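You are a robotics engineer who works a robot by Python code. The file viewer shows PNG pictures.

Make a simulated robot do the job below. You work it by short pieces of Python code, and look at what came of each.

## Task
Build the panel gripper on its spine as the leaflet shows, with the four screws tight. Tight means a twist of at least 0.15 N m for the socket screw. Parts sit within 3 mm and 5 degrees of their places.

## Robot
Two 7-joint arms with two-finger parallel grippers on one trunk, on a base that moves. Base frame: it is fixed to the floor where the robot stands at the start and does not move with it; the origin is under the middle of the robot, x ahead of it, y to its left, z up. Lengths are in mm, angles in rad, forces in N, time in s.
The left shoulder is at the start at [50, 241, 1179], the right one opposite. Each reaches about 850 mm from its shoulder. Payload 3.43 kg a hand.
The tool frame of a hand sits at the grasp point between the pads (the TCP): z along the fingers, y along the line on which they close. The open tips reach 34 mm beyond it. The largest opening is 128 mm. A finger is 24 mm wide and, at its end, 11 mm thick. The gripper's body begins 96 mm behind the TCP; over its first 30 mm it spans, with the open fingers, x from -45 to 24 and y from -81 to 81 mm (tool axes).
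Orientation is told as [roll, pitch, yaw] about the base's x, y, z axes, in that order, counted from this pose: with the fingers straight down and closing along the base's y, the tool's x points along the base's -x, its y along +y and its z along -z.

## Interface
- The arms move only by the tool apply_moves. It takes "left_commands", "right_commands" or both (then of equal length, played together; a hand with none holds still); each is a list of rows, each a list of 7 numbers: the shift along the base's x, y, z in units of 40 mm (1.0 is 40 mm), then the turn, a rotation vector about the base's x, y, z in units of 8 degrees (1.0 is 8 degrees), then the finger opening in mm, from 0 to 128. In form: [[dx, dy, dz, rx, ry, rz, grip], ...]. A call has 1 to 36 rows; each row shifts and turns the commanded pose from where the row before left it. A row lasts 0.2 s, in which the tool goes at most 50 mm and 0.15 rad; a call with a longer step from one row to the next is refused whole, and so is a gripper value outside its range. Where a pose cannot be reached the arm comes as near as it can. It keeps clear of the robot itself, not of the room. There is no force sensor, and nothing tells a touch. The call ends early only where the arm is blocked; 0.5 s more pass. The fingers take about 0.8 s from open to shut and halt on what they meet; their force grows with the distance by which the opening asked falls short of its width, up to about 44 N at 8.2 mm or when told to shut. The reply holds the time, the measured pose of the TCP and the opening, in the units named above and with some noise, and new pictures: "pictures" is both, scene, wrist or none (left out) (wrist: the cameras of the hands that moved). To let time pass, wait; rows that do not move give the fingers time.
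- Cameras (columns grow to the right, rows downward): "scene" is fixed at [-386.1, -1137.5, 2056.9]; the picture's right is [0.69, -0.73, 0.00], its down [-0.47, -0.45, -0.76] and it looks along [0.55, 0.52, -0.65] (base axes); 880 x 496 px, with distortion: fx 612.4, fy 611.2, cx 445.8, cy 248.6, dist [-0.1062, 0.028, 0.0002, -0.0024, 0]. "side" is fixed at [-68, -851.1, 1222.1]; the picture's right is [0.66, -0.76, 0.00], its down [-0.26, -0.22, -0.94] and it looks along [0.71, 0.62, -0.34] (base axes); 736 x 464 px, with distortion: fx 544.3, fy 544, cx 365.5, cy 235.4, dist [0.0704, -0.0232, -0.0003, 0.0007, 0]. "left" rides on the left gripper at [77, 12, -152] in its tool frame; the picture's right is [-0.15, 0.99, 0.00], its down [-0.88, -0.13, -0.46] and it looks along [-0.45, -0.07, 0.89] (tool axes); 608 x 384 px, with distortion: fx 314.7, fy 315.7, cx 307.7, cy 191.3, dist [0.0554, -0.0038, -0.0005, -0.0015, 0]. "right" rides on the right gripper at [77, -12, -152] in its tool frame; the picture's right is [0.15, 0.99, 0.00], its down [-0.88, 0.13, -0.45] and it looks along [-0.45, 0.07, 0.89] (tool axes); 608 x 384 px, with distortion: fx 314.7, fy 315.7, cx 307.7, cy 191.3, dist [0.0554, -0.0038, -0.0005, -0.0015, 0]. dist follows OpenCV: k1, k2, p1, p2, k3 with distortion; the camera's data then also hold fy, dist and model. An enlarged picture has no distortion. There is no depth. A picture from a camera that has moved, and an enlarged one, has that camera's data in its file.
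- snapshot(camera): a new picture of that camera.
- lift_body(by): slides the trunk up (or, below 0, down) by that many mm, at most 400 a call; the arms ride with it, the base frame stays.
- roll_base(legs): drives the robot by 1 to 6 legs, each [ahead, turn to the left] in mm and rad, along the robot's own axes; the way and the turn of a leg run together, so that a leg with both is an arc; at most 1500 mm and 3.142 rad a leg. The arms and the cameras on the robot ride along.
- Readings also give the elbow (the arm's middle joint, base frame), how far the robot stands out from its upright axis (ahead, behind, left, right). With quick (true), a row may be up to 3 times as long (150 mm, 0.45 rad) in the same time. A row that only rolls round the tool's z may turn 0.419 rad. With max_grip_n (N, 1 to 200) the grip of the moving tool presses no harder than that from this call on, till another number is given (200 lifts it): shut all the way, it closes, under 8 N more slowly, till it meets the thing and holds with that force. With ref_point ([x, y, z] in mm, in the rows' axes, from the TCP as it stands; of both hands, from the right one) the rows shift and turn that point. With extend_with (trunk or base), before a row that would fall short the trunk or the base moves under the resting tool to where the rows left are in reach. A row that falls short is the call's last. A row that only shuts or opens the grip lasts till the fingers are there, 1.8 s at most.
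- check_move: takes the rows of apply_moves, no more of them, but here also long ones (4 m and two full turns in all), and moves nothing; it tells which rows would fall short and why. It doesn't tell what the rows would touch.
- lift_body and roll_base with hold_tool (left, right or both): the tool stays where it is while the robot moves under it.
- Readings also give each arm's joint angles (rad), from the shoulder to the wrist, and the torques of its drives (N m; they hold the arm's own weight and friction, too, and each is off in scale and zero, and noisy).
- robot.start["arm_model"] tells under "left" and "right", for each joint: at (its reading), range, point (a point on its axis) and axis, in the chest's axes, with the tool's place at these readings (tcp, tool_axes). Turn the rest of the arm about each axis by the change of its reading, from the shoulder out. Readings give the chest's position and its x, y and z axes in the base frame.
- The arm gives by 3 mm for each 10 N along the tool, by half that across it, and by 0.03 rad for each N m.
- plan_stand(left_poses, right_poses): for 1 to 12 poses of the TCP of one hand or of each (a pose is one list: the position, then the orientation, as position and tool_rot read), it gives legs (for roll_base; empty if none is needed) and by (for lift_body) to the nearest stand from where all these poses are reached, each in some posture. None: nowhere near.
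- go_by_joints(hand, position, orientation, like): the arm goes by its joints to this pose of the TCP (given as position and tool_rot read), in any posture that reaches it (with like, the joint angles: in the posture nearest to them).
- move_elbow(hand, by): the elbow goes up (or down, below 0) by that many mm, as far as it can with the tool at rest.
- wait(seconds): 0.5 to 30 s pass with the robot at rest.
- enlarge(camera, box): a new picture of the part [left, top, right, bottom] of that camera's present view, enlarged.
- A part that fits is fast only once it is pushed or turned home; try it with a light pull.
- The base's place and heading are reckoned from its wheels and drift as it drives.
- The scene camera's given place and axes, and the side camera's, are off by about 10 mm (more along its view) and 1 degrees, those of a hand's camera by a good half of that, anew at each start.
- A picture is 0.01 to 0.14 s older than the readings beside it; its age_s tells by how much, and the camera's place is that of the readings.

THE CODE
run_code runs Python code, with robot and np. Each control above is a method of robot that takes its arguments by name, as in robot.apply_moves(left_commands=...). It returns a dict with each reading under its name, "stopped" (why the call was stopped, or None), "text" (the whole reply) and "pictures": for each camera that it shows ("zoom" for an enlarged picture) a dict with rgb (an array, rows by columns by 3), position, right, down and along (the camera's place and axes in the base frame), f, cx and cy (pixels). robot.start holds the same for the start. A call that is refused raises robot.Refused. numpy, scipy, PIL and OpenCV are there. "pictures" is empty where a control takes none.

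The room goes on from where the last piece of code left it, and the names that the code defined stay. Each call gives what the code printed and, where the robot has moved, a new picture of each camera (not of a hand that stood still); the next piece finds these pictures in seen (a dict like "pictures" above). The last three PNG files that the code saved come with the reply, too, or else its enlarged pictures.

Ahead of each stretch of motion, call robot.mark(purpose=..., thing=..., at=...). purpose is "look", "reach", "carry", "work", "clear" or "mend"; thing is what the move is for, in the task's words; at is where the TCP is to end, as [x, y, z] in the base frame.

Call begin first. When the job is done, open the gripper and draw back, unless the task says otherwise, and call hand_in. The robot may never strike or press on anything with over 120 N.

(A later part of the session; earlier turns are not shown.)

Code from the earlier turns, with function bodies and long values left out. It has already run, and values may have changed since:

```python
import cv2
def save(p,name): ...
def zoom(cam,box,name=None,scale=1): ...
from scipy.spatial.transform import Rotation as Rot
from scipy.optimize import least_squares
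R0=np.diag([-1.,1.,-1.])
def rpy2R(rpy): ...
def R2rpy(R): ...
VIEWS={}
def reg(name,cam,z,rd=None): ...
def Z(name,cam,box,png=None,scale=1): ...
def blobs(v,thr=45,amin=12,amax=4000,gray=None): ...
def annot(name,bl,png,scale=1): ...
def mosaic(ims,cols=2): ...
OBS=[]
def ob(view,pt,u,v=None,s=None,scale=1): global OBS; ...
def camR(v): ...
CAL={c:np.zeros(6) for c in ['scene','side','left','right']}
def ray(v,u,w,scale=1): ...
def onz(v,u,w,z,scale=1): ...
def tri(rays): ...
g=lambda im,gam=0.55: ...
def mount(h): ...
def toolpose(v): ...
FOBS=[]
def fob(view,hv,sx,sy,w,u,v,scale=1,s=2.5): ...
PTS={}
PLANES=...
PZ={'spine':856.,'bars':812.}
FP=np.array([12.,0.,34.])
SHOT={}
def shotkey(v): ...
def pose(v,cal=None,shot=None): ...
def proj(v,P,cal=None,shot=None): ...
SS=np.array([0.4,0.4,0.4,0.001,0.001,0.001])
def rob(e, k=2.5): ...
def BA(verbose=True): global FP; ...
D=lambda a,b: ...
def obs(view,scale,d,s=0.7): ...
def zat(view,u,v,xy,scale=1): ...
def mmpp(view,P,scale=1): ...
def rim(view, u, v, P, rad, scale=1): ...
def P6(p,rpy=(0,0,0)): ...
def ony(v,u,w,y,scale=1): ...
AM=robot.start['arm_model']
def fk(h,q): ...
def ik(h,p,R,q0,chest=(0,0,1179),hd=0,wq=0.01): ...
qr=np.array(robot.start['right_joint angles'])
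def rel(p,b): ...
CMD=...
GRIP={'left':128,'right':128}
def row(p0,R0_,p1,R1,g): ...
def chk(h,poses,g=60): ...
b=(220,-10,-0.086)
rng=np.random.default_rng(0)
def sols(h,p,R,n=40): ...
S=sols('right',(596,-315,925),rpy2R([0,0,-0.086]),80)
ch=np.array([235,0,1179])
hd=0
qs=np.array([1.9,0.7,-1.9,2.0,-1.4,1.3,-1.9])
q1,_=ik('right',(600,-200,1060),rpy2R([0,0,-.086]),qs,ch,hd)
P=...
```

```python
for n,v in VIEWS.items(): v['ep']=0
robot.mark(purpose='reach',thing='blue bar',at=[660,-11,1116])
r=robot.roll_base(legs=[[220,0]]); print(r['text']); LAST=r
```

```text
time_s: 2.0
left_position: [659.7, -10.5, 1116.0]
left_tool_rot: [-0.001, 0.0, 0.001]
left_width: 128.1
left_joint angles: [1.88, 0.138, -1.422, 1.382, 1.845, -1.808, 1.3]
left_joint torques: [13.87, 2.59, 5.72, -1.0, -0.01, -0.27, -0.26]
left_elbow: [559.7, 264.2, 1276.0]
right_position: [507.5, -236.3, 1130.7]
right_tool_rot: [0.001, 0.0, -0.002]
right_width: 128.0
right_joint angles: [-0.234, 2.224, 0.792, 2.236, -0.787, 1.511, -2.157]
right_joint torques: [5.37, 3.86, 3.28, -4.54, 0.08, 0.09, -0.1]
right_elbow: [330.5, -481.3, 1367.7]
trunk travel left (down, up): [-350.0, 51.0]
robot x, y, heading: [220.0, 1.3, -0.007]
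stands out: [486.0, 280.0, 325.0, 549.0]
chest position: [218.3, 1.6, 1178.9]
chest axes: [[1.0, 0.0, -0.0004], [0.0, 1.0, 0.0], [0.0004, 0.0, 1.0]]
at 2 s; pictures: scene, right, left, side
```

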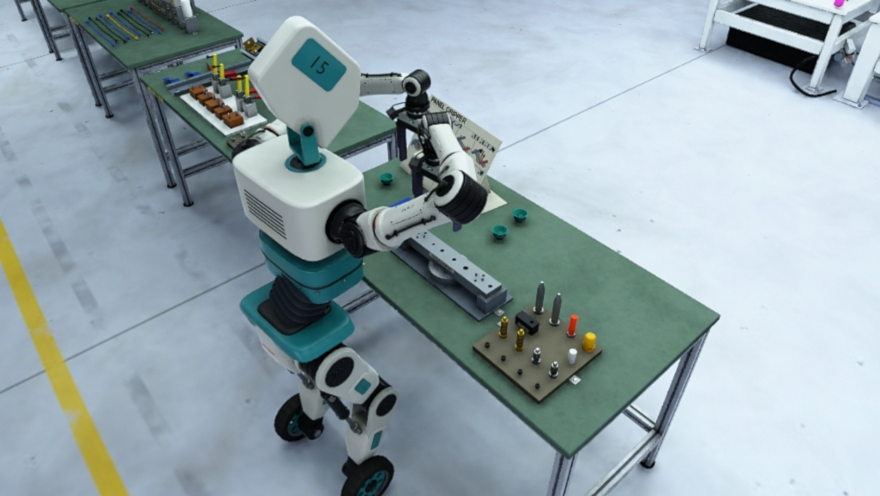

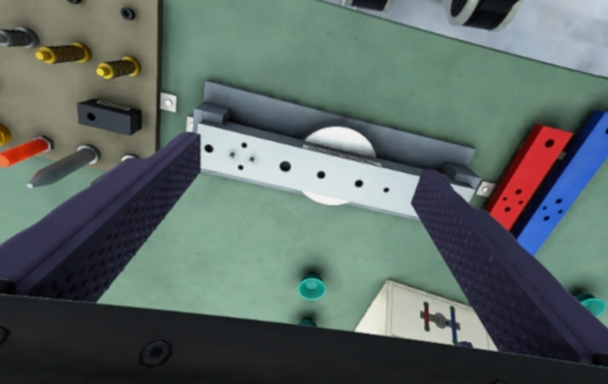

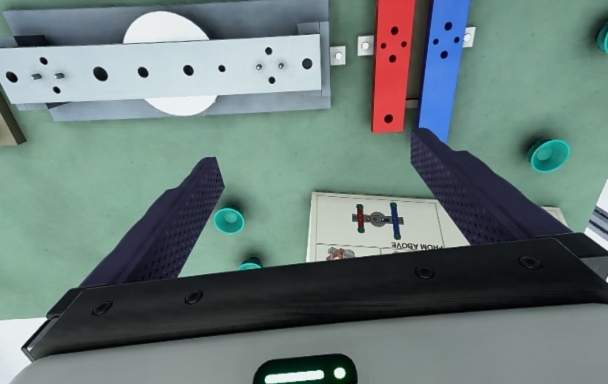

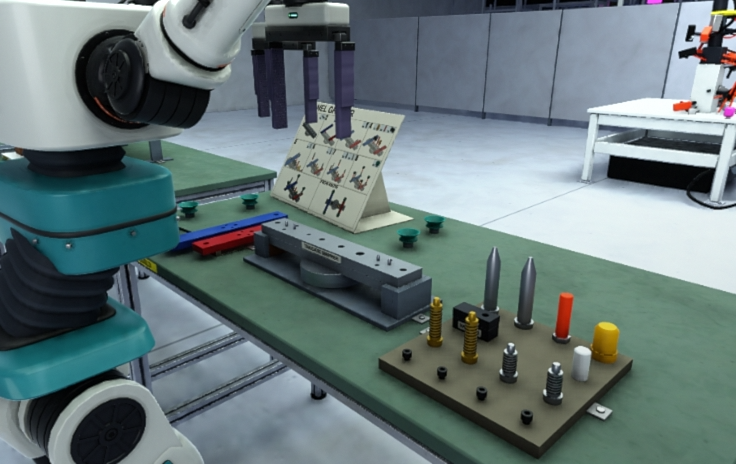

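```python
def ortho(view,P,half,res=0.1,ax=None):
    # rectified patch on the horizontal plane through P; columns -> -y, rows -> -x
    v=VIEWS[view] if isinstance(view,str) else view
    hx,hy=(half,half) if np.isscalar(half) else half
    gx=np.arange(hx,-hx-1e-6,-res); gy=np.arange(hy,-hy-1e-6,-res)
    GY,GX=np.meshgrid(gy,gx); X=np.stack([GX.ravel(),GY.ravel(),0*GX.ravel()],1)
    if ax is not None: X=X@np.array(ax).T
    uv=proj(v,X+P).reshape(GX.shape+(2,)).astype(np.float32)
    im=cv2.remap(v['rgb'],uv[...,0],uv[...,1],cv2.INTER_CUBIC,borderValue=(255,0,255))
    return im,(lambda c,r: np.array(P)+(np.eye(3) if ax is None else np.array(ax))@np.array([hx-r*res,hy-c*res,0]))
def circfit(pts):
    A=np.c_[2*pts,np.ones(len(pts))]; s=np.linalg.lstsq(A,(pts**2).sum(1),rcond=None)[0]
    c=s[:2]; r=np.sqrt(s[2]+c@c)
    s=least_squares(lambda x:np.linalg.norm(pts-x[:2],axis=1)-x[2],[*c,r],loss='cauchy',f_scale=1.0)
    return s.x[:2],s.x[2],np.sqrt(np.mean(s.fun**2))
def hole(view,P,d,search=5,frac=0.6,ax=None):
    res=0.1; im,back=ortho(view,P,d/2+search+1.5,res,ax)
    g=cv2.GaussianBlur(im.max(2).astype(np.float32),(0,0),1.0)
    hi=np.percentile(g,70); lo=np.percentile(g,3); m=(g<lo+frac*(hi-lo)).astype(np.uint8)
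    cs,_=cv2.findContours(m,cv2.RETR_EXTERNAL,cv2.CHAIN_APPROX_NONE); best=None
    for c in cs:
        c=c[:,0].astype(float)
        if len(c)<40: continue
        cc,r,e=circfit(c); off=np.linalg.norm(cc-(np.array(g.shape[::-1])-1)/2)*res
        if abs(2*r*res-d)<0.18*d+0.4 and e*res<0.25 and off<search and (best is None or off<best[3]): best=(cc,r,e,off)
    if best is None: return None
    X=back(*best[0]); return X,2*best[1]*res,best[2]*res
HD={'pinL':12,'pinR':12,'hred':11.5,'vh':12,'vk':8,'hyel':16,'sLn':8,'sLf':8,'sRn':8,'sRf':8,'b_near':12,'b_far':12,'r_near':12,'r_far':12,'b_sn':9,'b_sf':9,'r_sn':9,'r_sf':9,'b_dR':6.6,'b_dL':6.6,'r_dL':6.6,'r_dR':6.6,'vhole':10}
NV=[0]
def rawview(cam):
    p=robot.snapshot(camera=cam)['pictures'][cam]; NV[0]+=1; n='%s_raw%d'%(cam,NV[0]); reg(n,cam,p); return n
def zoomat(cam,raw,Ps,marg=12,mag=6):
    uv=proj(raw,np.atleast_2d(Ps)); H,W=VIEWS[raw]['rgb'].shape[:2]
    lo=uv.min(0)-marg; hi=uv.max(0)+marg; c=(lo+hi)/2; s=max((hi-lo)[0]/W,(hi-lo)[1]/H,1/mag); s=min(s,1)
    w,h=s*W,s*H; x0=np.clip(c[0]-w/2,0,W-w); y0=np.clip(c[1]-h/2,0,H-h)
    NV[0]+=1; n='%s_z%d'%(cam,NV[0]); Z(n,cam,[round(x0),round(y0),min(W,round(x0+w)),min(H,round(y0+h))]); return n
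def autoholes(cam,groups,raw=None,search=5,add=True,s=0.7):
    raw=raw or rawview(cam); H,W=VIEWS[raw]['rgb'].shape[:2]; out={}
    for gp in groups:
        gp=[p for p in gp if 4<proj(raw,PTS[p])[0]<W-4 and 4<proj(raw,PTS[p])[1]<H-4]
        if not gp: continue
        n=zoomat(cam,raw,np.array([PTS[p] for p in gp]),marg=18)
        for p in gp:
            h=hole(n,PTS[p],HD[p],search)
            if h is None: print(cam,p,'-'); continue
            out[p]=h[0]; print(cam,p,h[0]-PTS[p],'d%.2f e%.2f'%h[1:])
            if add: ob(n,p,*proj(n,h[0]),s)
    return out
PTS['b_dL']=PTS['b_sn']+PTS['b_sf']-PTS['b_dR']; PLANES['bars'].append('b_dL')
GS=[['pinL','sLn','sLf'],['vk','vh'],['hred','hyel'],['sRn','sRf','pinR']]
GB=[['b_sn','b_sf','b_dL','b_dR'],['r_sn','r_sf','r_dL','r_dR'],['r_far','b_far'],['r_near','b_near']]
_=autoholes('left',GS+GB,search=7); _=autoholes('right',GS+GB+[['vhole']],search=7)
save(np.zeros((8,8,3),np.uint8),'a.png')
```

```text
left pinL [-2.66 -0.28  0.  ] d12.24 e0.04
left sLn [-2.79 -0.41  0.  ] d8.25 e0.03
left sLf [-2.68 -0.41  0.  ] d8.25 e0.03
left vk [-2.83 -0.55  0.  ] d8.29 e0.03
left vh [-2.86 -0.73  0.  ] d12.27 e0.03
left hred [-2.85 -0.82  0.  ] d12.25 e0.03
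left hyel [-3.  -1.1  0. ] d16.23 e0.04
left sRn [-3.15 -1.36  0.  ] d8.29 e0.03
left sRf [-3.16 -1.3   0.  ] d8.27 e0.03
left pinR [-3.14 -1.54  0.  ] d12.25 e0.04
left b_sn [-2.54  0.2   0.  ] d9.50 e0.04
left b_sf [-2.38  0.24  0.  ] d9.53 e0.05
left b_dL [-2.73  0.07  0.  ] d6.96 e0.04
left b_dR [-2.17  0.42  0.  ] d6.91 e0.04
left r_sn [-2.42  0.1   0.  ] d9.40 e0.05
left r_sf [-2.29  0.19  0.  ] d9.39 e0.04
left r_dL [-2.3  0.3  0. ] d7.01 e0.03
left r_dR [-2.4   0.02  0.  ] d6.89 e0.04
left r_far [-2.02  0.02  0.  ] d12.60 e0.04
left b_far -
right pinL -
right sLn -
right sLf -
right vk [-2.87  1.41  0.  ] d8.10 e0.03
right vh [-2.86  1.47  0.  ] d12.07 e0.03
right hred [-2.77  1.66  0.  ] d12.07 e0.03
right hyel [-2.85  1.7   0.  ] d16.04 e0.04
right sRn [-2.85  1.72  0.  ] d8.13 e0.03
right sRf [-3.03  1.83  0.  ] d8.14 e0.03
right pinR [-2.86  1.87  0.  ] d12.08 e0.03
right b_sn [-2.83  0.91  0.  ] d9.23 e0.05
right b_sf [-2.77  0.97  0.  ] d9.26 e0.06
right b_dL [-3.08  0.74  0.  ] d6.75 e0.04
right b_dR [-2.49  1.17  0.  ] d6.73 e0.04
right r_sn [-2.67  1.13  0.  ] d9.25 e0.06
right r_sf [-2.62  1.23  0.  ] d9.26 e0.04
right r_dL [-2.59  1.25  0.  ] d6.74 e0.04
right r_dR [-2.65  1.13  0.  ] d6.72 e0.04
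right r_far -
right b_far -
right r_near [-2.49  1.29  0.  ] d12.44 e0.05
right vhole [-2.64  2.09  0.  ] d10.60 e0.05
at 2 s; pictures: a.png
```

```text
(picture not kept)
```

```python
EP0=np.zeros(3)
import scipy.sparse as sp
def BA(verbose=True):
    global FP,EP0
    names=sorted(set(o[1] for o in OBS)); inpl={p:k for k,l in PLANES.items() for p in l}
    use=[]
    for p in names:
        os_=[o for o in OBS if o[1]==p]
        nk=len(set(shotkey(VIEWS[o[0]]) for o in os_))
        if nk>1 or p in inpl:
            use.append(p)
            if p not in PTS:
                PTS[p]=tri([ray(o[0],o[2],o[3]) for o in os_])[0] if nk>1 else onz(os_[0][0],os_[0][2],os_[0][3],PZ[inpl[p]])
    idx={p:i for i,p in enumerate(use)}
    O=[o for o in OBS if o[1] in idx]
    hv_=[n for n in set([o[0] for o in O]+[f[1] for f in FOBS]) if VIEWS[n]['cam'] in('left','right')]
    kinfo={shotkey(VIEWS[n]):(VIEWS[n].get('ep',1),np.array(VIEWS[n]['position'])) for n in hv_}
    cams=list(CAL); keys=sorted(kinfo); pls=list(PLANES); ki={k:i for i,k in enumerate(keys)}
    x0=np.concatenate([CAL[c] for c in cams]+[SHOT.get(k,np.zeros(6)) for k in keys]+[FP,EP0,[PZ[k] for k in pls]]+[PTS[p] for p in use])
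    n1=6*len(cams); n2=n1+6*len(keys); n3=n2+6; n4=n3+len(pls)
    def vinfo(n):
        v=VIEWS[n]; return cams.index(v['cam']),ki.get(shotkey(v),len(keys)),camR(v),np.array(v['position']),v['f'],np.array([v['cx'],v['cy']])
    VI={n:vinfo(n) for n in set([o[0] for o in O]+[f[0] for f in FOBS]+[f[1] for f in FOBS])}
    allv=[o[0] for o in O]+[f[0] for f in FOBS]
    ci,si,RR,CC,ff,cc=[np.array([VI[n][j] for n in allv]) for j in range(6)]
    uv=np.array([[o[2],o[3]] for o in O]+[[f[5],f[6]] for f in FOBS]); sg=np.array([o[4] for o in O]+[f[7] for f in FOBS])
    pi=np.array([idx[o[1]] for o in O])
    ft=np.array([toolpose(f[1])[0] for f in FOBS]); fR=np.array([toolpose(f[1])[1] for f in FOBS]); fs=np.array([VI[f[1]][1] for f in FOBS]); fC=np.array([VI[f[1]][3] for f in FOBS]); fx=np.array([f[2:5] for f in FOBS],float)
    ep=np.array([kinfo[k][0]==0 for k in keys]); kC=np.array([kinfo[k][1] for k in keys])
    cs=np.array([[8,8,20,.012,.012,.012] if c in('scene','side') else [4,4,12,.008,.008,.008] for c in cams])
    pl=[(idx[p],j) for j,k in enumerate(pls) for p in PLANES[k] if p in idx]; pl=np.array(pl); pz0=np.array([PZ[k] for k in pls])
    def f(x,det=False):
        cal=x[:n1].reshape(-1,6); sh=np.vstack([x[n1:n2].reshape(-1,6),np.zeros(6)]); fp=x[n2:n2+3]; e0=x[n2+3:n3]; pz=x[n3:n4]; P=x[n4:].reshape(-1,3)
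        Rc=Rot.from_rotvec(cal[:,3:]).as_matrix(); Rs=Rot.from_rotvec(sh[:,3:]).as_matrix()
        L=np.stack([fx[:,0]*fp[0],fx[:,1]*(fx[:,2]/2+fp[1]),fp[2]+0*fx[:,0]],1)
        X=ft+np.einsum('nij,nj->ni',fR,L); X=fC+sh[fs,:3]+np.einsum('nij,nj->ni',Rs[fs],X-fC)
        X=np.vstack([P[pi],X])
        C=CC+np.einsum('nij,nj->ni',RR,cal[ci,:3])+sh[si,:3]; R=Rs[si]@RR@Rc[ci]
        Y=np.einsum('nji,nj->ni',R,X-C); e=Y[:,:2]/Y[:,2:]*ff[:,None]+cc-uv
        if det: return e
        com=np.zeros((len(keys),6)); com[ep,0]=e0[0]-e0[2]*kC[ep,1]; com[ep,1]=e0[1]+e0[2]*(kC[ep,0]-220); com[ep,5]=e0[2]
        return np.concatenate([rob((e/sg[:,None]).ravel()),(cal/cs).ravel(),((sh[:-1]-com)/SS).ravel(),(fp-[11.7,0.3,34])/[0.7,0.6,0.6],e0/[4,4,.008],(P[pl[:,0],2]-pz[pl[:,1]])/0.08,(pz-pz0)/100])
    sc=np.ones(len(x0))
    for i in range(0,n2,6): sc[i+3:i+6]=0.002
    sc[n3-1]=0.002
    s=least_squares(f,x0,x_scale=sc,max_nfev=15,ftol=1e-5); x=s.x
    for i,c in enumerate(cams): CAL[c]=x[6*i:6*i+6].copy()
    for i,k in enumerate(keys): SHOT[k]=x[n1+6*i:n1+6*i+6].copy()
    FP=x[n2:n2+3].copy(); EP0=x[n2+3:n3].copy(); PZ.update({k:round(float(v),2) for k,v in zip(pls,x[n3:n4])})
    for p in use: PTS[p]=x[n4+3*idx[p]:n4+3*idx[p]+3].copy()
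    sd=np.sqrt(np.diag(np.linalg.pinv((s.jac*sc).T@(s.jac*sc))))*sc
    if verbose:
        print('cost',round(s.cost,1),'n',len(s.fun),'FP',FP,'EP0',EP0*[1,1,1000],PZ)
        for i,c in enumerate(cams): print(c,CAL[c][:3],np.degrees(CAL[c][3:]),'sd',sd[6*i:6*i+3],np.degrees(sd[6*i+3:6*i+6]))
        e=f(x,True); nm=[o[1] for o in O]+['finger']*len(FOBS)
        for j in np.where(np.abs(e).max(1)>3*sg)[0]: print('  res',allv[j],nm[j],e[j])
    return {p:sd[n4+3*idx[p]:n4+3*idx[p]+3] for p in use}
sd=BA()
for p in ['pinL','sLn','sLf','pinR','b_sn','b_sf','r_sn','scr1','scr4','yel']: print(p,PTS[p],sd[p])
print(D('pinL','pinR'),D('sLn','sLf'),D('b_near','b_far'),D('r_near','r_far'),D('r_dL','r_dR'),D('vk','vh'),D('sLn','sRn'),D('scr1','scr4'))
for k,s in SHOT.items(): print(k[:4],s[:3],s[3:]*1000)
v=Z('S1f','side',[245,90,375,165],'a.png',1.5)
```

```text
cost 33.0 n 452 FP [11.68  0.3  34.  ] EP0 [-1.73  1.05 -0.38] {'spine': 876.06, 'bars': 828.2, 'scr': 829.74, 'tray': 816.53, 'cups': 834.12, 'valve': 850.75}
scene [-7.43  2.82  1.07] [ 0.68 -0.38 -0.18] sd [3.2  3.4  4.17] [0.11 0.11 0.1 ]
side [-8.01 -3.1  -0.95] [0.55 0.28 0.05] sd [1.43 1.07 2.3 ] [0.06 0.09 0.06]
left [ -3.26   2.62 -10.81] [-0.88 -0.32 -0.22] sd [0.3  0.51 0.99] [0.11 0.07 0.07]
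right [-1.16 -2.07 14.17] [ 0.23 -0.01 -0.84] sd [0.3  0.45 0.96] [0.09 0.07 0.07]
pinL [620.12 -11.41 876.06] [0.64 0.46 1.  ]
sLn [600.47 -53.68 876.07] [0.61 0.41 0.99]
sLf [632.21 -56.45 876.06] [0.63 0.42 1.  ]
pinR [ 590.16 -356.88  876.05] [0.67 0.64 1.  ]
b_sn [609.77 167.18 828.2 ] [0.77 0.8  1.09]
b_sf [641.51 164.43 828.2 ] [0.8  0.8  1.09]
r_sn [604.07 101.74 828.19] [0.73 0.67 1.09]
scr1 [ 455.81 -465.75  829.75] [0.84 0.87 1.09]
scr4 [ 440.14 -644.88  829.74] [1.   1.22 1.09]
yel [ 638.89 -662.7   863.94] [1.38 1.36 1.2 ]
346.76 31.86 259.05 189.14 25.87 39.84 259.06 179.81
('left', np.float64(362.7), np.float64(1.8), np.float64(1267.4)) [-1.73  0.61  0.14] [-0.8  -0.18 -0.72]
('right', np.float64(211.0), np.float64(-248.8), np.float64(1281.9)) [-1.84  1.45 -0.08] [0.09 0.4  0.34]
('left', np.float64(581.2), np.float64(0.8), np.float64(1268.6)) [ 0.04  0.34 -0.54] [0.61 0.15 0.33]
('right', np.float64(429.4), np.float64(-247.2), np.float64(1281.3)) [ 0.   -0.37  0.49] [-0.12 -0.54 -0.37]
at 2 s; pictures: a.png
```

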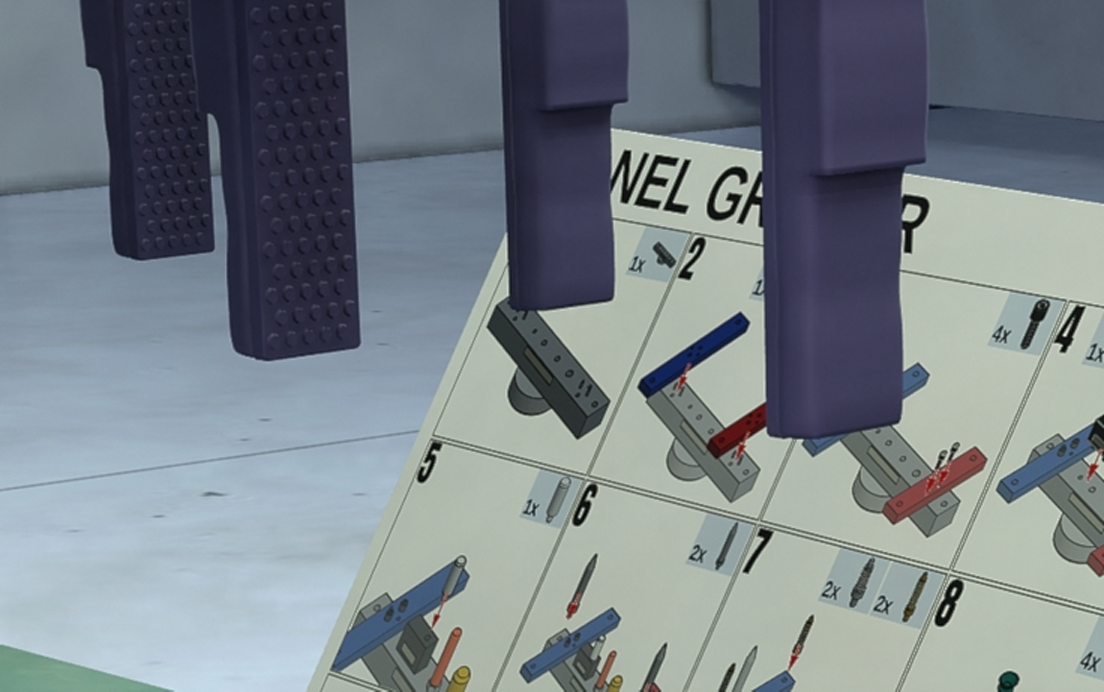

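```python
def lastview(cam): return [n for n in VIEWS if VIEWS[n]['cam']==cam][-1]
hl,hr=lastview('left'),lastview('right')
fob('S1f',hl,1,1,128,135,260,1.5,2.5); fob('S1f',hl,-1,1,128,215,251,1.5,2.5)
fob('S1f',hr,1,1,128,262,361,1.5,2.5); fob('S1f',hr,-1,1,128,361,348,1.5,2.5)
sd=BA(False)
CMD={'left':list(toolpose(hl)),'right':list(toolpose(hr))}
def Rz(yaw,tilt=0,roll=0):
    # tilt>0: fingers lean toward the side opposite the camera (rotation about the closing axis)
    return Rot.from_euler('z',yaw).as_matrix()@Rot.from_euler('y',-tilt).as_matrix()@Rot.from_euler('x',roll).as_matrix()@R0
def path(h,wps,v=36,w=0.125,blend=25,ease=3,vend=None):
    # wps: list of (pos,R or None,grip or None[,v]); returns rows and end state
    p,R=CMD[h]; g=GRIP[h]; N=[(np.array(p),R,g,v)]
    for wp in wps:
        wp=list(wp)+[None]*(4-len(wp)); p=np.array(wp[0],float); R=R if wp[1] is None else wp[1]; g=g if wp[2] is None else wp[2]
        N.append((p,R,g,wp[3] or v))
    dense=[]  # pos, R, grip, vmax
    n=len(N)-1; Ls=[np.linalg.norm(N[i+1][0]-N[i][0]) for i in range(n)]
    bl=blend if hasattr(blend,'__len__') else [blend]*n
    br=[0]+[min(bl[i-1],0.48*Ls[i-1],0.48*Ls[i]) for i in range(1,n)]+[0]
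    for i in range(n):
        a,b=N[i],N[i+1]; rv=Rot.from_matrix(b[1]@a[1].T).as_rotvec()
        for s in np.linspace(0,1,121)[(1 if i else 0):]:
            pos=a[0]+(b[0]-a[0])*s; d=s*Ls[i]
            for (j,dd) in((i,d),(i+1,d-Ls[i])):
                if br[j]>0 and abs(dd)<br[j]:
                    u=(dd+br[j])/(2*br[j]); c=N[j][0]; A=c+(N[j-1][0]-c)/Ls[j-1]*br[j]; B=c+(N[j+1][0]-c)/Ls[j]*br[j]
                    pos=(1-u)**2*A+2*u*(1-u)*c+u*u*B
            dense.append((pos,Rot.from_rotvec(rv*s).as_matrix()@a[1],a[2]+(b[2]-a[2])*s,b[3]))
    dt=[]
    for a,b in zip(dense[:-1],dense[1:]):
        dt.append(max(np.linalg.norm(b[0]-a[0])/b[3],np.linalg.norm(Rot.from_matrix(b[1]@a[1].T).as_rotvec())/w,abs(b[2]-a[2])/30,1e-6))
    T=np.r_[0,np.cumsum(dt)]; tot=T[-1]
    e=min(ease,max(0,int(np.sqrt(tot)+0.3))); k=max(1,int(np.ceil(tot+e))); 
    wts=np.array([min(1,(i+1)/(e+1),(k-i)/(e+1)) for i in range(k)]); ts=np.cumsum(wts)/wts.sum()*tot
    rows=[]; p,R=CMD[h]
    for t in ts:
        j=min(np.searchsorted(T,t-1e-9),len(T)-1); j=max(j,1); u=(t-T[j-1])/(T[j]-T[j-1]); a,b=dense[j-1],dense[j]
        p1=a[0]+(b[0]-a[0])*u; R1=Rot.from_rotvec(Rot.from_matrix(b[1]@a[1].T).as_rotvec()*u).as_matrix()@a[1]; g=a[2]+(b[2]-a[2])*u
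        rows.append([float(x) for x in row(p,R,p1,R1,float(np.clip(round(g,1),0,128)))]); p,R=p1,R1
    return rows
def advance(h,rows):
    p,R=CMD[h]
    for r_ in rows:
        p=p+40*np.array(r_[:3]); R=Rot.from_rotvec(np.radians(8*np.array(r_[3:6]))).as_matrix()@R
    CMD[h]=[p,R]; GRIP[h]=rows[-1][6]
LOG=[]
def report(h,r):
    p=np.array(r[h+'_position']); R=rpy2R(r[h+'_tool_rot'])
    print(h,'t',r['time_s'],'pos',p,'err',p-CMD[h][0],'roterr',1000*Rot.from_matrix(R@CMD[h][1].T).as_rotvec(),'w',r[h+'_width'],'q',np.array(r[h+'_joint angles']),'tau',r[h+'_joint torques'],'STOP: '+str(r['stopped']) if r['stopped'] else '')
def play(h,rows,quiet=False,**kw):
    global LAST
    for i in range(0,len(rows),36):
        r=robot.apply_moves(**{h+'_commands':rows[i:i+36]},**kw); advance(h,rows[i:i+36]); LAST=r; LOG.append({k:v for k,v in r.items() if k!='pictures'})
        if r['stopped']: print(r['text']); raise RuntimeError('stopped')
    if not quiet: report(h,r)
    return r
def move(h,wps,check=True,quiet=False,kw={},**k):
    rows=path(h,wps,**k)
    if check:
        t=robot.check_move(**{h+'_commands':rows[:36]})['text']
        if t!='every row is in reach': print(t); raise RuntimeError('check')
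    return play(h,rows,quiet,**kw)
def grip(h,g,quiet=False,**kw): return play(h,[[0,0,0,0,0,0,float(g)]],quiet,**kw)
def measured(h):
    n=rawview(h); p,R=toolpose(n); print(h,'cam-pose',p,'err',p-CMD[h][0],1000*Rot.from_matrix(R@CMD[h][1].T).as_rotvec()); return n
bc=(PTS['b_sn']+PTS['b_sf']+PTS['b_dL']+PTS['b_dR'])/4
d=PTS['b_far']-PTS['b_near']; yb=np.arctan2(d[1],d[0]); print(bc,yb)
robot.mark(purpose='reach',thing='blue bar',at=[float(bc[0]),float(bc[1]),849])
move('left',[([bc[0],bc[1],960],Rz(yb),56),([bc[0],bc[1],885],None,56)],blend=60)
raw=measured('left'); _=autoholes('left',[['b_sn','b_sf','b_dL','b_dR'],['r_sn','r_sf','r_dL','r_dR'],['pinL','sLn','sLf']],raw)
```

```text
[625.36 165.68 828.78] -0.08686880462927625
left t 4.8 pos [626.4 165.9 883.7] err [ 1.04  0.22 -1.3 ] roterr [-1.25 -2.9   2.87] w 56.0 q [ 1.48  0.76 -1.66  1.98  1.45 -1.46  1.15] tau [10.94, 1.07, 6.4, 1.45, -0.04, -0.24, -0.19] 
left cam-pose [627.02 165.7  884.96] err [ 1.66  0.01 -0.04] [ 2.06 -2.54  4.66]
left b_sn [0.42 1.15 0.  ] d9.39 e0.05
left b_sf [0.32 1.2  0.  ] d9.60 e0.06
left b_dL [0.37 1.14 0.  ] d7.08 e0.04
left b_dR [0.42 1.2  0.  ] d7.02 e0.03
left r_sn [0.58 1.36 0.  ] d9.52 e0.05
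left r_sf -
left r_dL [0.55 1.33 0.  ] d6.97 e0.04
left r_dR [0.59 1.42 0.  ] d6.98 e0.04
left pinL [0.57 1.79 0.  ] d12.11 e0.04
at 5 s; pictures: scene, left, side, 111_zoom.png, 112_zoom.png, 113_zoom.png
```

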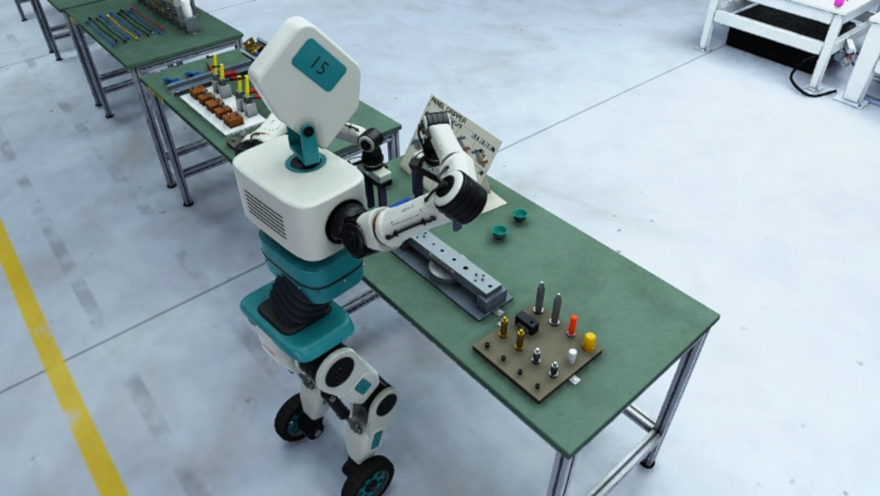

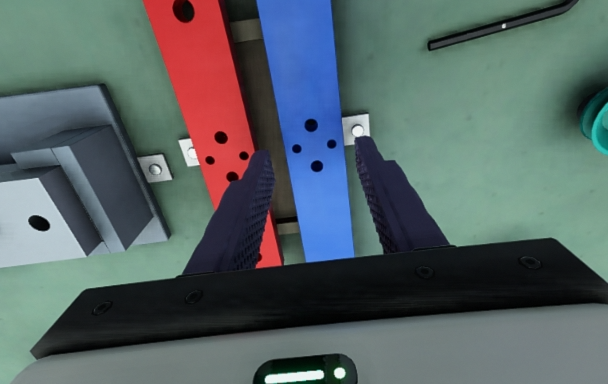

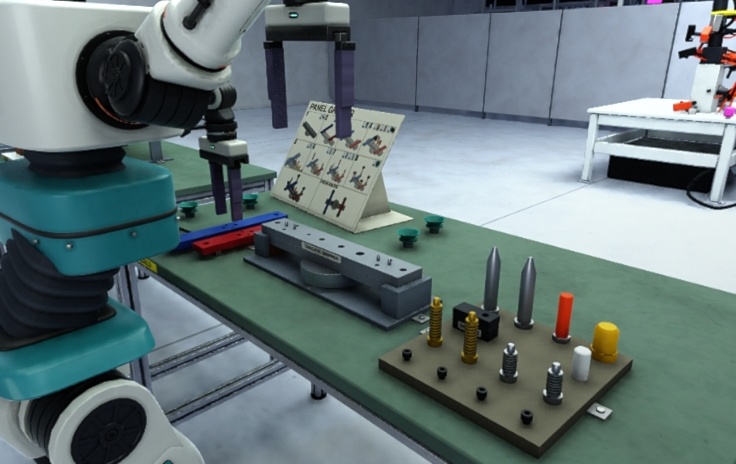

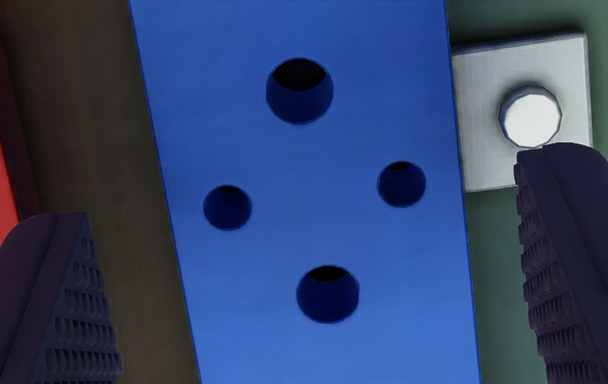

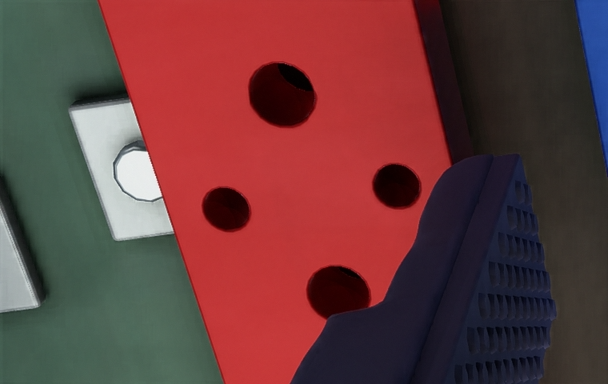

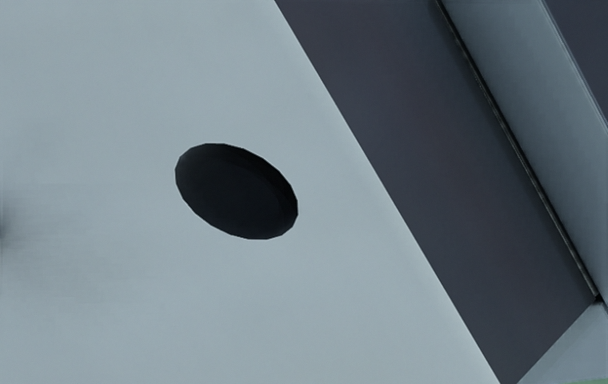

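```python
SS=np.array([0.6,0.6,0.6,0.002,0.002,0.002])
def truetool(n):
    v=VIEWS[n]; p,R=toolpose(v); sh=SHOT.get(shotkey(v))
    if sh is None: return p,R
    Dm=Rot.from_rotvec(sh[3:]).as_matrix(); C0=np.array(v['position']); return C0+sh[:3]+Dm@(p-C0),Dm@R
def tiny(): save(np.zeros((4,4,3),np.uint8),'a.png')
sd=BA()
print(D('pinL','pinR'),D('sLn','sLf'),D('b_near','b_far'),D('r_near','r_far'),D('sLn','sRn'),D('scr1','scr4'))
for k,s in SHOT.items(): print(k[0],s[:3],s[3:]*1000)
p,R=truetool(raw); bc=(PTS['b_sn']+PTS['b_sf']+PTS['b_dL']+PTS['b_dR'])/4
print('tool',p,R2rpy(R)*1000,'bar',bc,yb*1000,'cmd',CMD['left'][0],R2rpy(CMD['left'][1])*1000)
tgt=np.array([bc[0],bc[1],PZ['bars']-13+34]); dlt=tgt-p; print(dlt)
move('left',[(CMD['left'][0]+[dlt[0],dlt[1],-15],None,56),(CMD['left'][0]+dlt,None,56)],v=12,blend=8)
raw=measured('left')
grip('left',0)
tiny()
```

```text
cost 32.0 n 482 FP [11.74  0.55 34.  ] EP0 [-1.77  1.12 -0.19] {'spine': 876.15, 'bars': 828.21, 'scr': 829.82, 'tray': 816.59, 'cups': 834.16, 'valve': 850.86}
scene [-7.09  3.58 -1.39] [ 0.71 -0.39 -0.21] sd [3.24 3.28 3.89] [0.11 0.1  0.1 ]
side [-7.45 -3.02 -2.24] [0.56 0.25 0.03] sd [1.62 1.11 2.18] [0.06 0.09 0.06]
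left [ -3.26   2.9  -11.79] [-0.83 -0.32 -0.21] sd [0.37 0.55 0.83] [0.13 0.09 0.08]
right [-1.13 -2.05 13.52] [ 0.22 -0.02 -0.83] sd [0.39 0.51 0.82] [0.12 0.1  0.08]
347.28 31.91 259.51 189.41 259.45 180.04
left [-1.68  0.72  0.07] [-0.77 -0.46 -0.12]
right [-1.94  1.51  0.14] [-0.09  0.71  0.69]
left [ 0.31  0.62 -0.86] [ 0.46 -0.49  0.89]
right [-0.02 -0.41  0.58] [-0.15 -0.85  0.23]
left [-0.19 -0.28  0.06] [-0.38  0.49 -1.08]
tool [626.73 165.28 884.99] [  1.85  -1.91 -83.29] bar [625.63 166.38 828.21] -86.86880462927626 cmd [625.36 165.68 885.  ] [ -0.     0.   -86.87]
[ -1.11   1.1  -35.78]
left t 6.1 pos [624.8 168.4 847.2] err [ 0.54  1.61 -2.02] roterr [-1.17 -1.91  4.87] w 56.0 q [ 1.41  0.75 -1.69  1.95  1.37 -1.4   1.14] tau [11.52, 0.48, 5.73, 1.64, -0.02, -0.23, -0.26] 
left cam-pose [624.2  167.75 848.29] err [-0.05  0.96 -0.93] [-0.22 -1.11  4.6 ]
left t 7.3 pos [624.8 168.2 847.3] err [ 0.54  1.41 -1.92] roterr [-1.25 -2.9   4.87] w 43.6 q [ 1.41  0.75 -1.69  1.96  1.37 -1.4   1.14] tau [11.27, 1.15, 5.78, 1.63, 0.11, -0.11, -0.26]
at 7 s; pictures: scene, left, side
```

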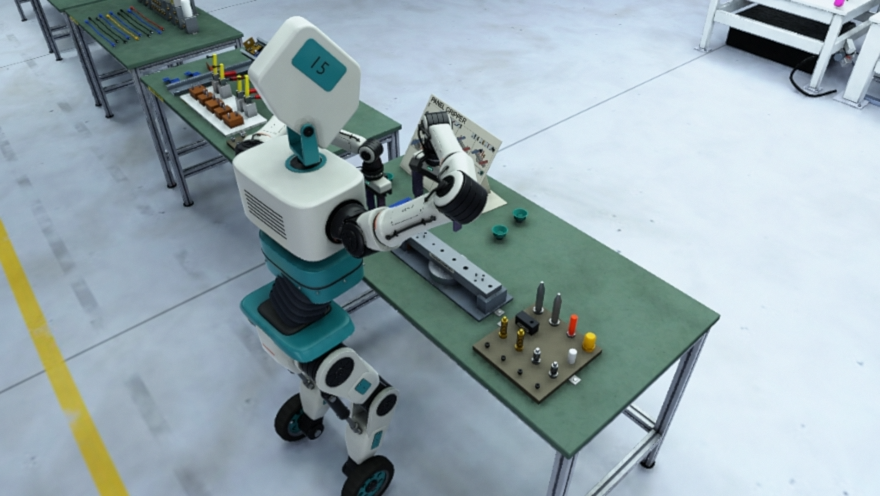

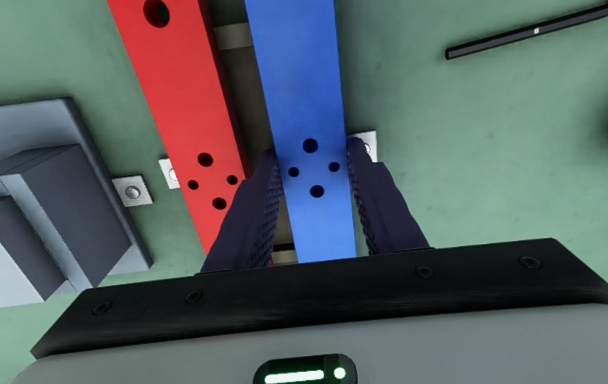

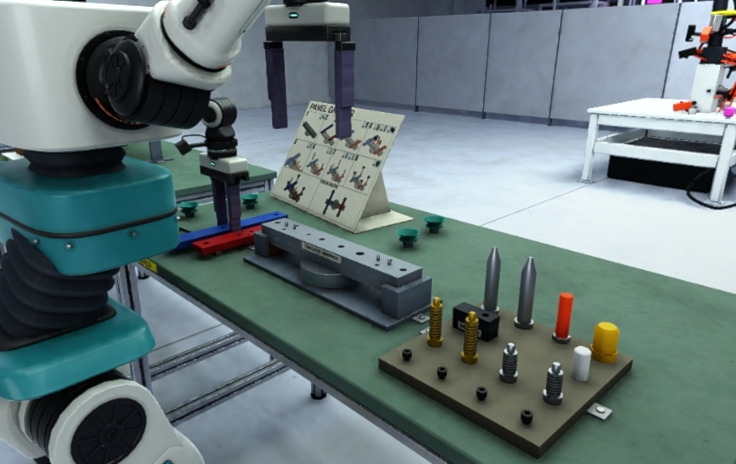

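```python
raw=measured('left'); g0=autoholes('left',[['b_sn','b_sf','b_dL','b_dR'],['r_sn','r_sf','r_dL','r_dR'],['pinL']],raw,add=False)
p,R=toolpose(raw)
BLUE={k:R.T@(g0[k]-p) for k in ['b_sn','b_sf','b_dL','b_dR']}; print(BLUE)
cL=(PTS['sLn']+PTS['sLf'])/2; cR=(PTS['sRn']+PTS['sRf'])/2
d=PTS['pinL']-PTS['pinR']; YS=np.arctan2(-d[0],d[1]); print(cL,cR,YS)
EX=np.array([np.cos(YS),np.sin(YS),0]); EY=np.array([-np.sin(YS),np.cos(YS),0]); EZ=np.array([0,0,1.])
bl=np.mean(list(BLUE.values()),0); Rt=Rz(YS-0.004)
hov=cL+[0,0,16+17]-Rt@bl
robot.mark(purpose='carry',thing='blue bar',at=[float(hov[0]),float(hov[1]),float(hov[2]-17)])
c=CMD['left'][0]
move('left',[(c+[0,0,20],None,0,14),([c[0],c[1],hov[2]+22],None,0,26),(hov+[0,0,22],Rt,0,30),(hov,Rt,0,14)],blend=[5,50,18])
raw=measured('left'); _=autoholes('left',[['vk','vh'],['pinL'],['hred','hyel']],raw)
n1=zoomat('left',raw,np.array([cL+[0,0,30]]),mag=3)
n2=zoomat('side','raw0side',np.array([cL+[0,0,15]]))
save(mosaic([VIEWS[n1]['rgb'],VIEWS[n2]['rgb']]),'a.png')
```

```text
left cam-pose [624.2  167.54 848.35] err [-0.06  0.75 -0.87] [-0.75 -1.76  4.18]
left b_sn [-0.75  1.1   0.  ] d9.43 e0.11
left b_sf [-0.75  1.14  0.  ] d9.68 e0.06
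left b_dL [-0.74  1.1   0.  ] d7.19 e0.04
left b_dR [-0.69  1.13  0.  ] d7.20 e0.03
left r_sn [-0.7   0.67  0.  ] d9.56 e0.05
left r_sf [-0.66  0.71  0.  ] d9.57 e0.04
left r_dL [-0.69  0.67  0.  ] d7.05 e0.04
left r_dR [-0.68  0.66  0.  ] d6.97 e0.04
{'b_sn': array([15.3 ,  0.07, 20.11]), 'b_sf': array([-16.59,  -0.02,  20.17]), 'b_dL': array([-0.72, 12.99, 20.13]), 'b_dR': array([ -0.66, -12.92,  20.15])}
[616.42 -54.82 876.16] [ 594.11 -313.33  876.16] -0.08610036429076201
left t 10.8 pos [617.4 -53.4 928.8] err [ 1.65  1.39 -0.5 ] roterr [-1.36 -3.89 -0.9 ] w 43.6 q [ 1.56  0.07 -1.59  1.59  1.55 -1.54  1.42] tau [14.83, 0.01, 7.27, 0.84, -0.07, -0.23, -0.22] 
left cam-pose [617.29 -54.09 927.66] err [ 1.54  0.71 -1.64] [-2.76 -4.05 -0.71]
left vk [-1.2   0.61  0.  ] d8.20 e0.03
left vh [-1.15  0.87  0.  ] d12.11 e0.03
left pinL [-1.29 -0.2   0.  ] d12.12 e0.04
left hred [-1.05  1.22  0.  ] d12.11 e0.04
left hyel [-1.    1.51  0.  ] d16.04 e0.04
at 11 s; pictures: scene, left, side, a.png
```

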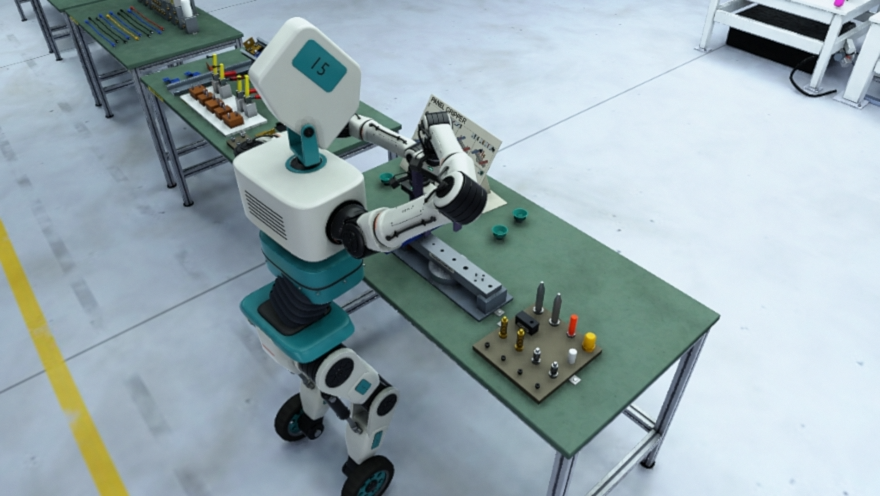

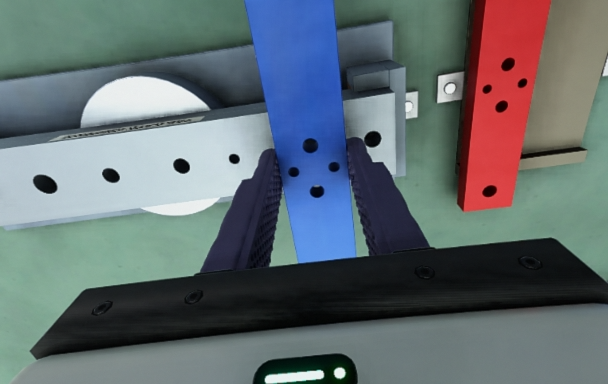

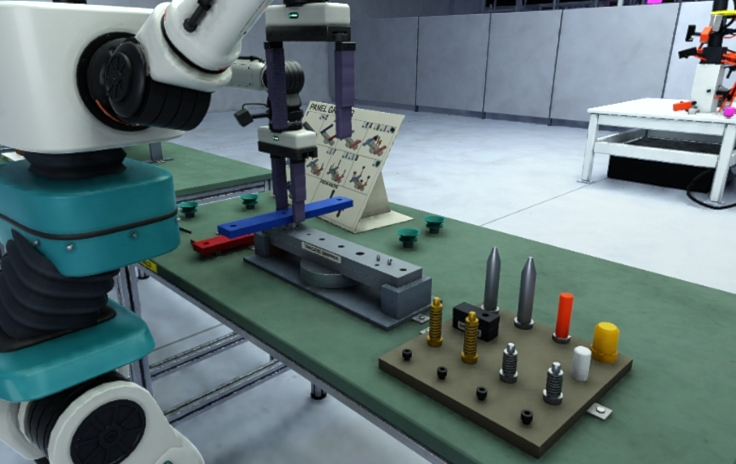

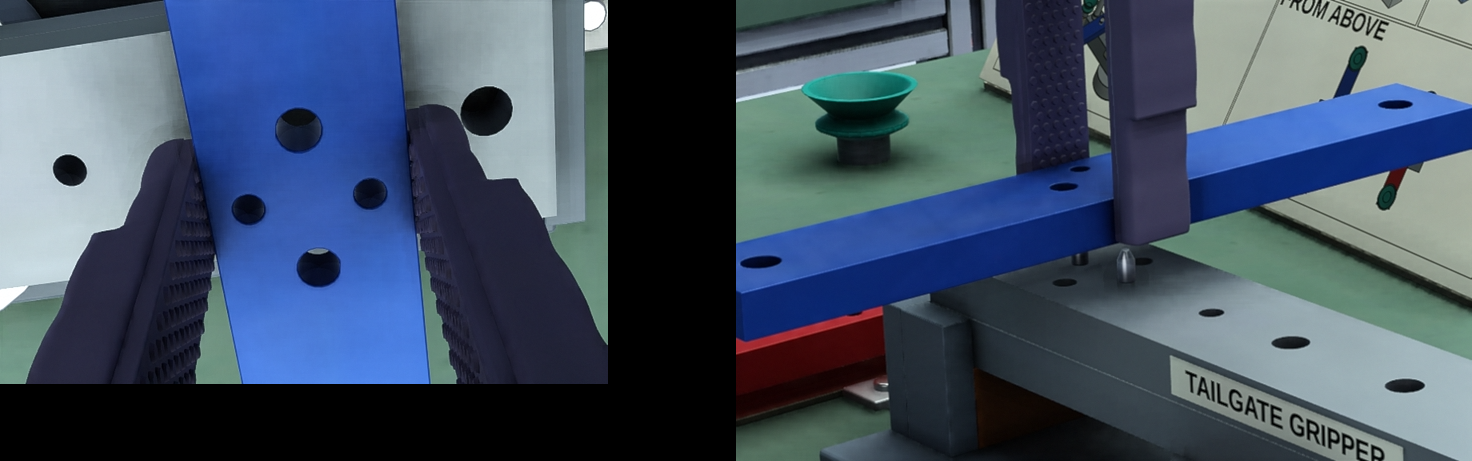

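```python
sd=BA(False); p,R=truetool(raw); print('tool',p,R2rpy(R)*1000,SHOT[shotkey(VIEWS[raw])])
cL=(PTS['sLn']+PTS['sLf'])/2; cR=(PTS['sRn']+PTS['sRf'])/2
d=PTS['pinL']-PTS['pinR']; YS=np.arctan2(-d[0],d[1]); EX=np.array([np.cos(YS),np.sin(YS),0]); EY=np.array([-np.sin(YS),np.cos(YS),0]); ES=np.array([EX,EY,EZ])
nl=zoomat('left',raw,np.array([p+R@bl]),mag=5); H={}
for k in BLUE:
    P=p+R@BLUE[k]; a=hole(nl,P,HD[k],3); H[k]=a[0]; print(k,'left',ES@(a[0]-cL),a[1])
    b=hole(n2,P,HD[k],4,frac=0.5)
    if b is not None:
        X,e=tri([ray(nl,*proj(nl,a[0])),ray(n2,*proj(n2,b[0]))]); print('   side',ES@(b[0]-cL),b[1],'tri',ES@(X-cL),e)
P=p+R@bl
for s in(-130,130):
    b=hole(n2,P+s*EX,12.5,6,frac=0.5); print(s,None if b is None else (ES@(b[0]-cL),b[1]))
for k in ['sLn','vk','vh']:
    b=hole(n2,PTS[k],HD[k],4); print(k,b[0]-PTS[k] if b else None)
tiny()
```

```text
tool [617.72 -54.14 928.66] [ -2.42  -5.65 -91.17] [ 0.24  0.    0.89 -0.   -0.   -0.  ]
b_sn left [-13.76   0.94  32.74] 9.497737727448152
   side [-13.77   0.74  32.74] 8.640105134173247 tri [-13.7    0.91  32.67] [0.04, 0.04]
Traceback (most recent call last):
  File "code29", line 7, in <module>
    P=p+R@BLUE[k]; a=hole(nl,P,HD[k],3); H[k]=a[0]; print(k,'left',ES@(a[0]-cL),a[1])
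                                              ~^^^
TypeError: 'NoneType' object is not subscriptable
at 11 s; pictures: 132_zoom.png
```

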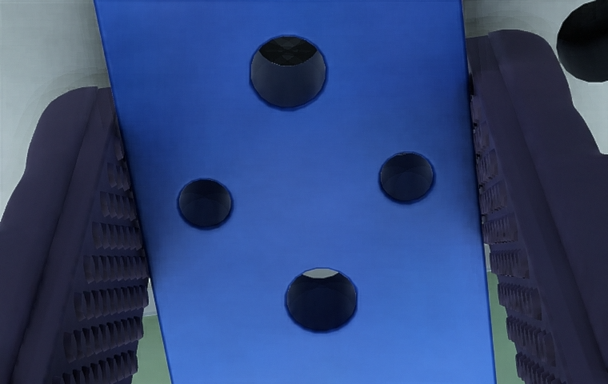

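```python
for k in ['b_sn','b_dL','b_dR']:
    P=p+R@BLUE[k]; a=hole(nl,P,HD[k],3); H[k]=a[0]; print(k,'left',ES@(a[0]-cL),a[1])
    b=hole(n2,P,HD[k],4,frac=0.5)
    if b is not None:
        X,e=tri([ray(nl,*proj(nl,a[0])),ray(n2,*proj(n2,b[0]))]); print('   side',ES@(b[0]-cL),b[1],'tri',ES@(X-cL),e)
P=p+R@bl
for s in(-130,130):
    b=hole(n2,P+s*EX,12.5,7,frac=0.5); print(s,None if b is None else (ES@(b[0]-cL),b[1]))
for k in ['sLn','vk','vh']:
    b=hole(n2,PTS[k],HD[k],4); print(k,b[0]-PTS[k] if b else None)
print(YS, R2rpy(CMD['left'][1]))
tiny()
```

```text
b_sn left [-13.76   0.94  32.74] 9.497737727448152
   side [-13.77   0.74  32.74] 8.640105134173247 tri [-13.7    0.91  32.67] [0.04, 0.04]
b_dL left [ 2.36 13.77 32.77] 7.22476033262263
   side [ 2.3  13.59 32.77] 6.520300378417362 tri [ 2.41 13.76 32.7 ] [0.02, 0.02]
b_dR left [  2.16 -12.19  32.82] 7.231985953277747
-130 (array([-127.71,    1.84,   32.8 ]), np.float64(12.09871752075162))
130 (array([132.09,  -0.82,  32.8 ]), np.float64(11.81006813369088))
sLn [-0.04 -0.03  0.  ]
vk [-0.14 -0.16  0.  ]
vh [-0.11 -0.14  0.  ]
-0.08613740861109244 [-0.    0.   -0.09]
at 11 s; pictures: none, as the robot has not moved
```

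```python
c,Rc=CMD['left']; dl=-2.25*EX-0.8*EY
R1=Rot.from_rotvec([0.001,0.003,0.008]).as_matrix()@Rc
move('left',[(c+dl+[0,0,-2],R1,0,3),(c+dl+[0,0,-18.5],R1,0,4)],blend=1.5,ease=1)
raw=measured('left')
n2=zoomat('side','raw0side',np.array([cL+[0,0,15]]))
for s in(-130,-16,130):
    b=hole(n2,cL+[0,0,16]+s*EX,12.5 if abs(s)>20 else 9,5,frac=0.5); print(s,None if b is None else (ES@(b[0]-cL),b[1]))
save(cv2.resize(VIEWS[n2]['rgb'],None,fx=1.5,fy=1.5,interpolation=cv2.INTER_CUBIC),'a.png')
```

```text
left t 12.4 pos [615.2 -53.3 910.9] err [1.76 2.1  0.1 ] roterr [ 1.92 -4.24  2.1 ] w 43.6 q [ 1.53  0.07 -1.62  1.59  1.53 -1.52  1.44] tau [12.75, -0.15, 6.48, 0.91, -0.11, -0.14, -0.18] 
left cam-pose [614.87 -54.12 911.24] err [1.43 1.28 0.44] [ 0.58 -3.95 -0.63]
-130 (array([-129.48,    1.5 ,   16.  ]), np.float64(12.150792040467785))
-16 (array([-16.15,   0.2 ,  16.  ]), np.float64(8.703807747717729))
130 (array([128.66,  -1.3 ,  16.  ]), np.float64(11.832259440518602))
at 12 s; pictures: scene, left, side, a.png
```

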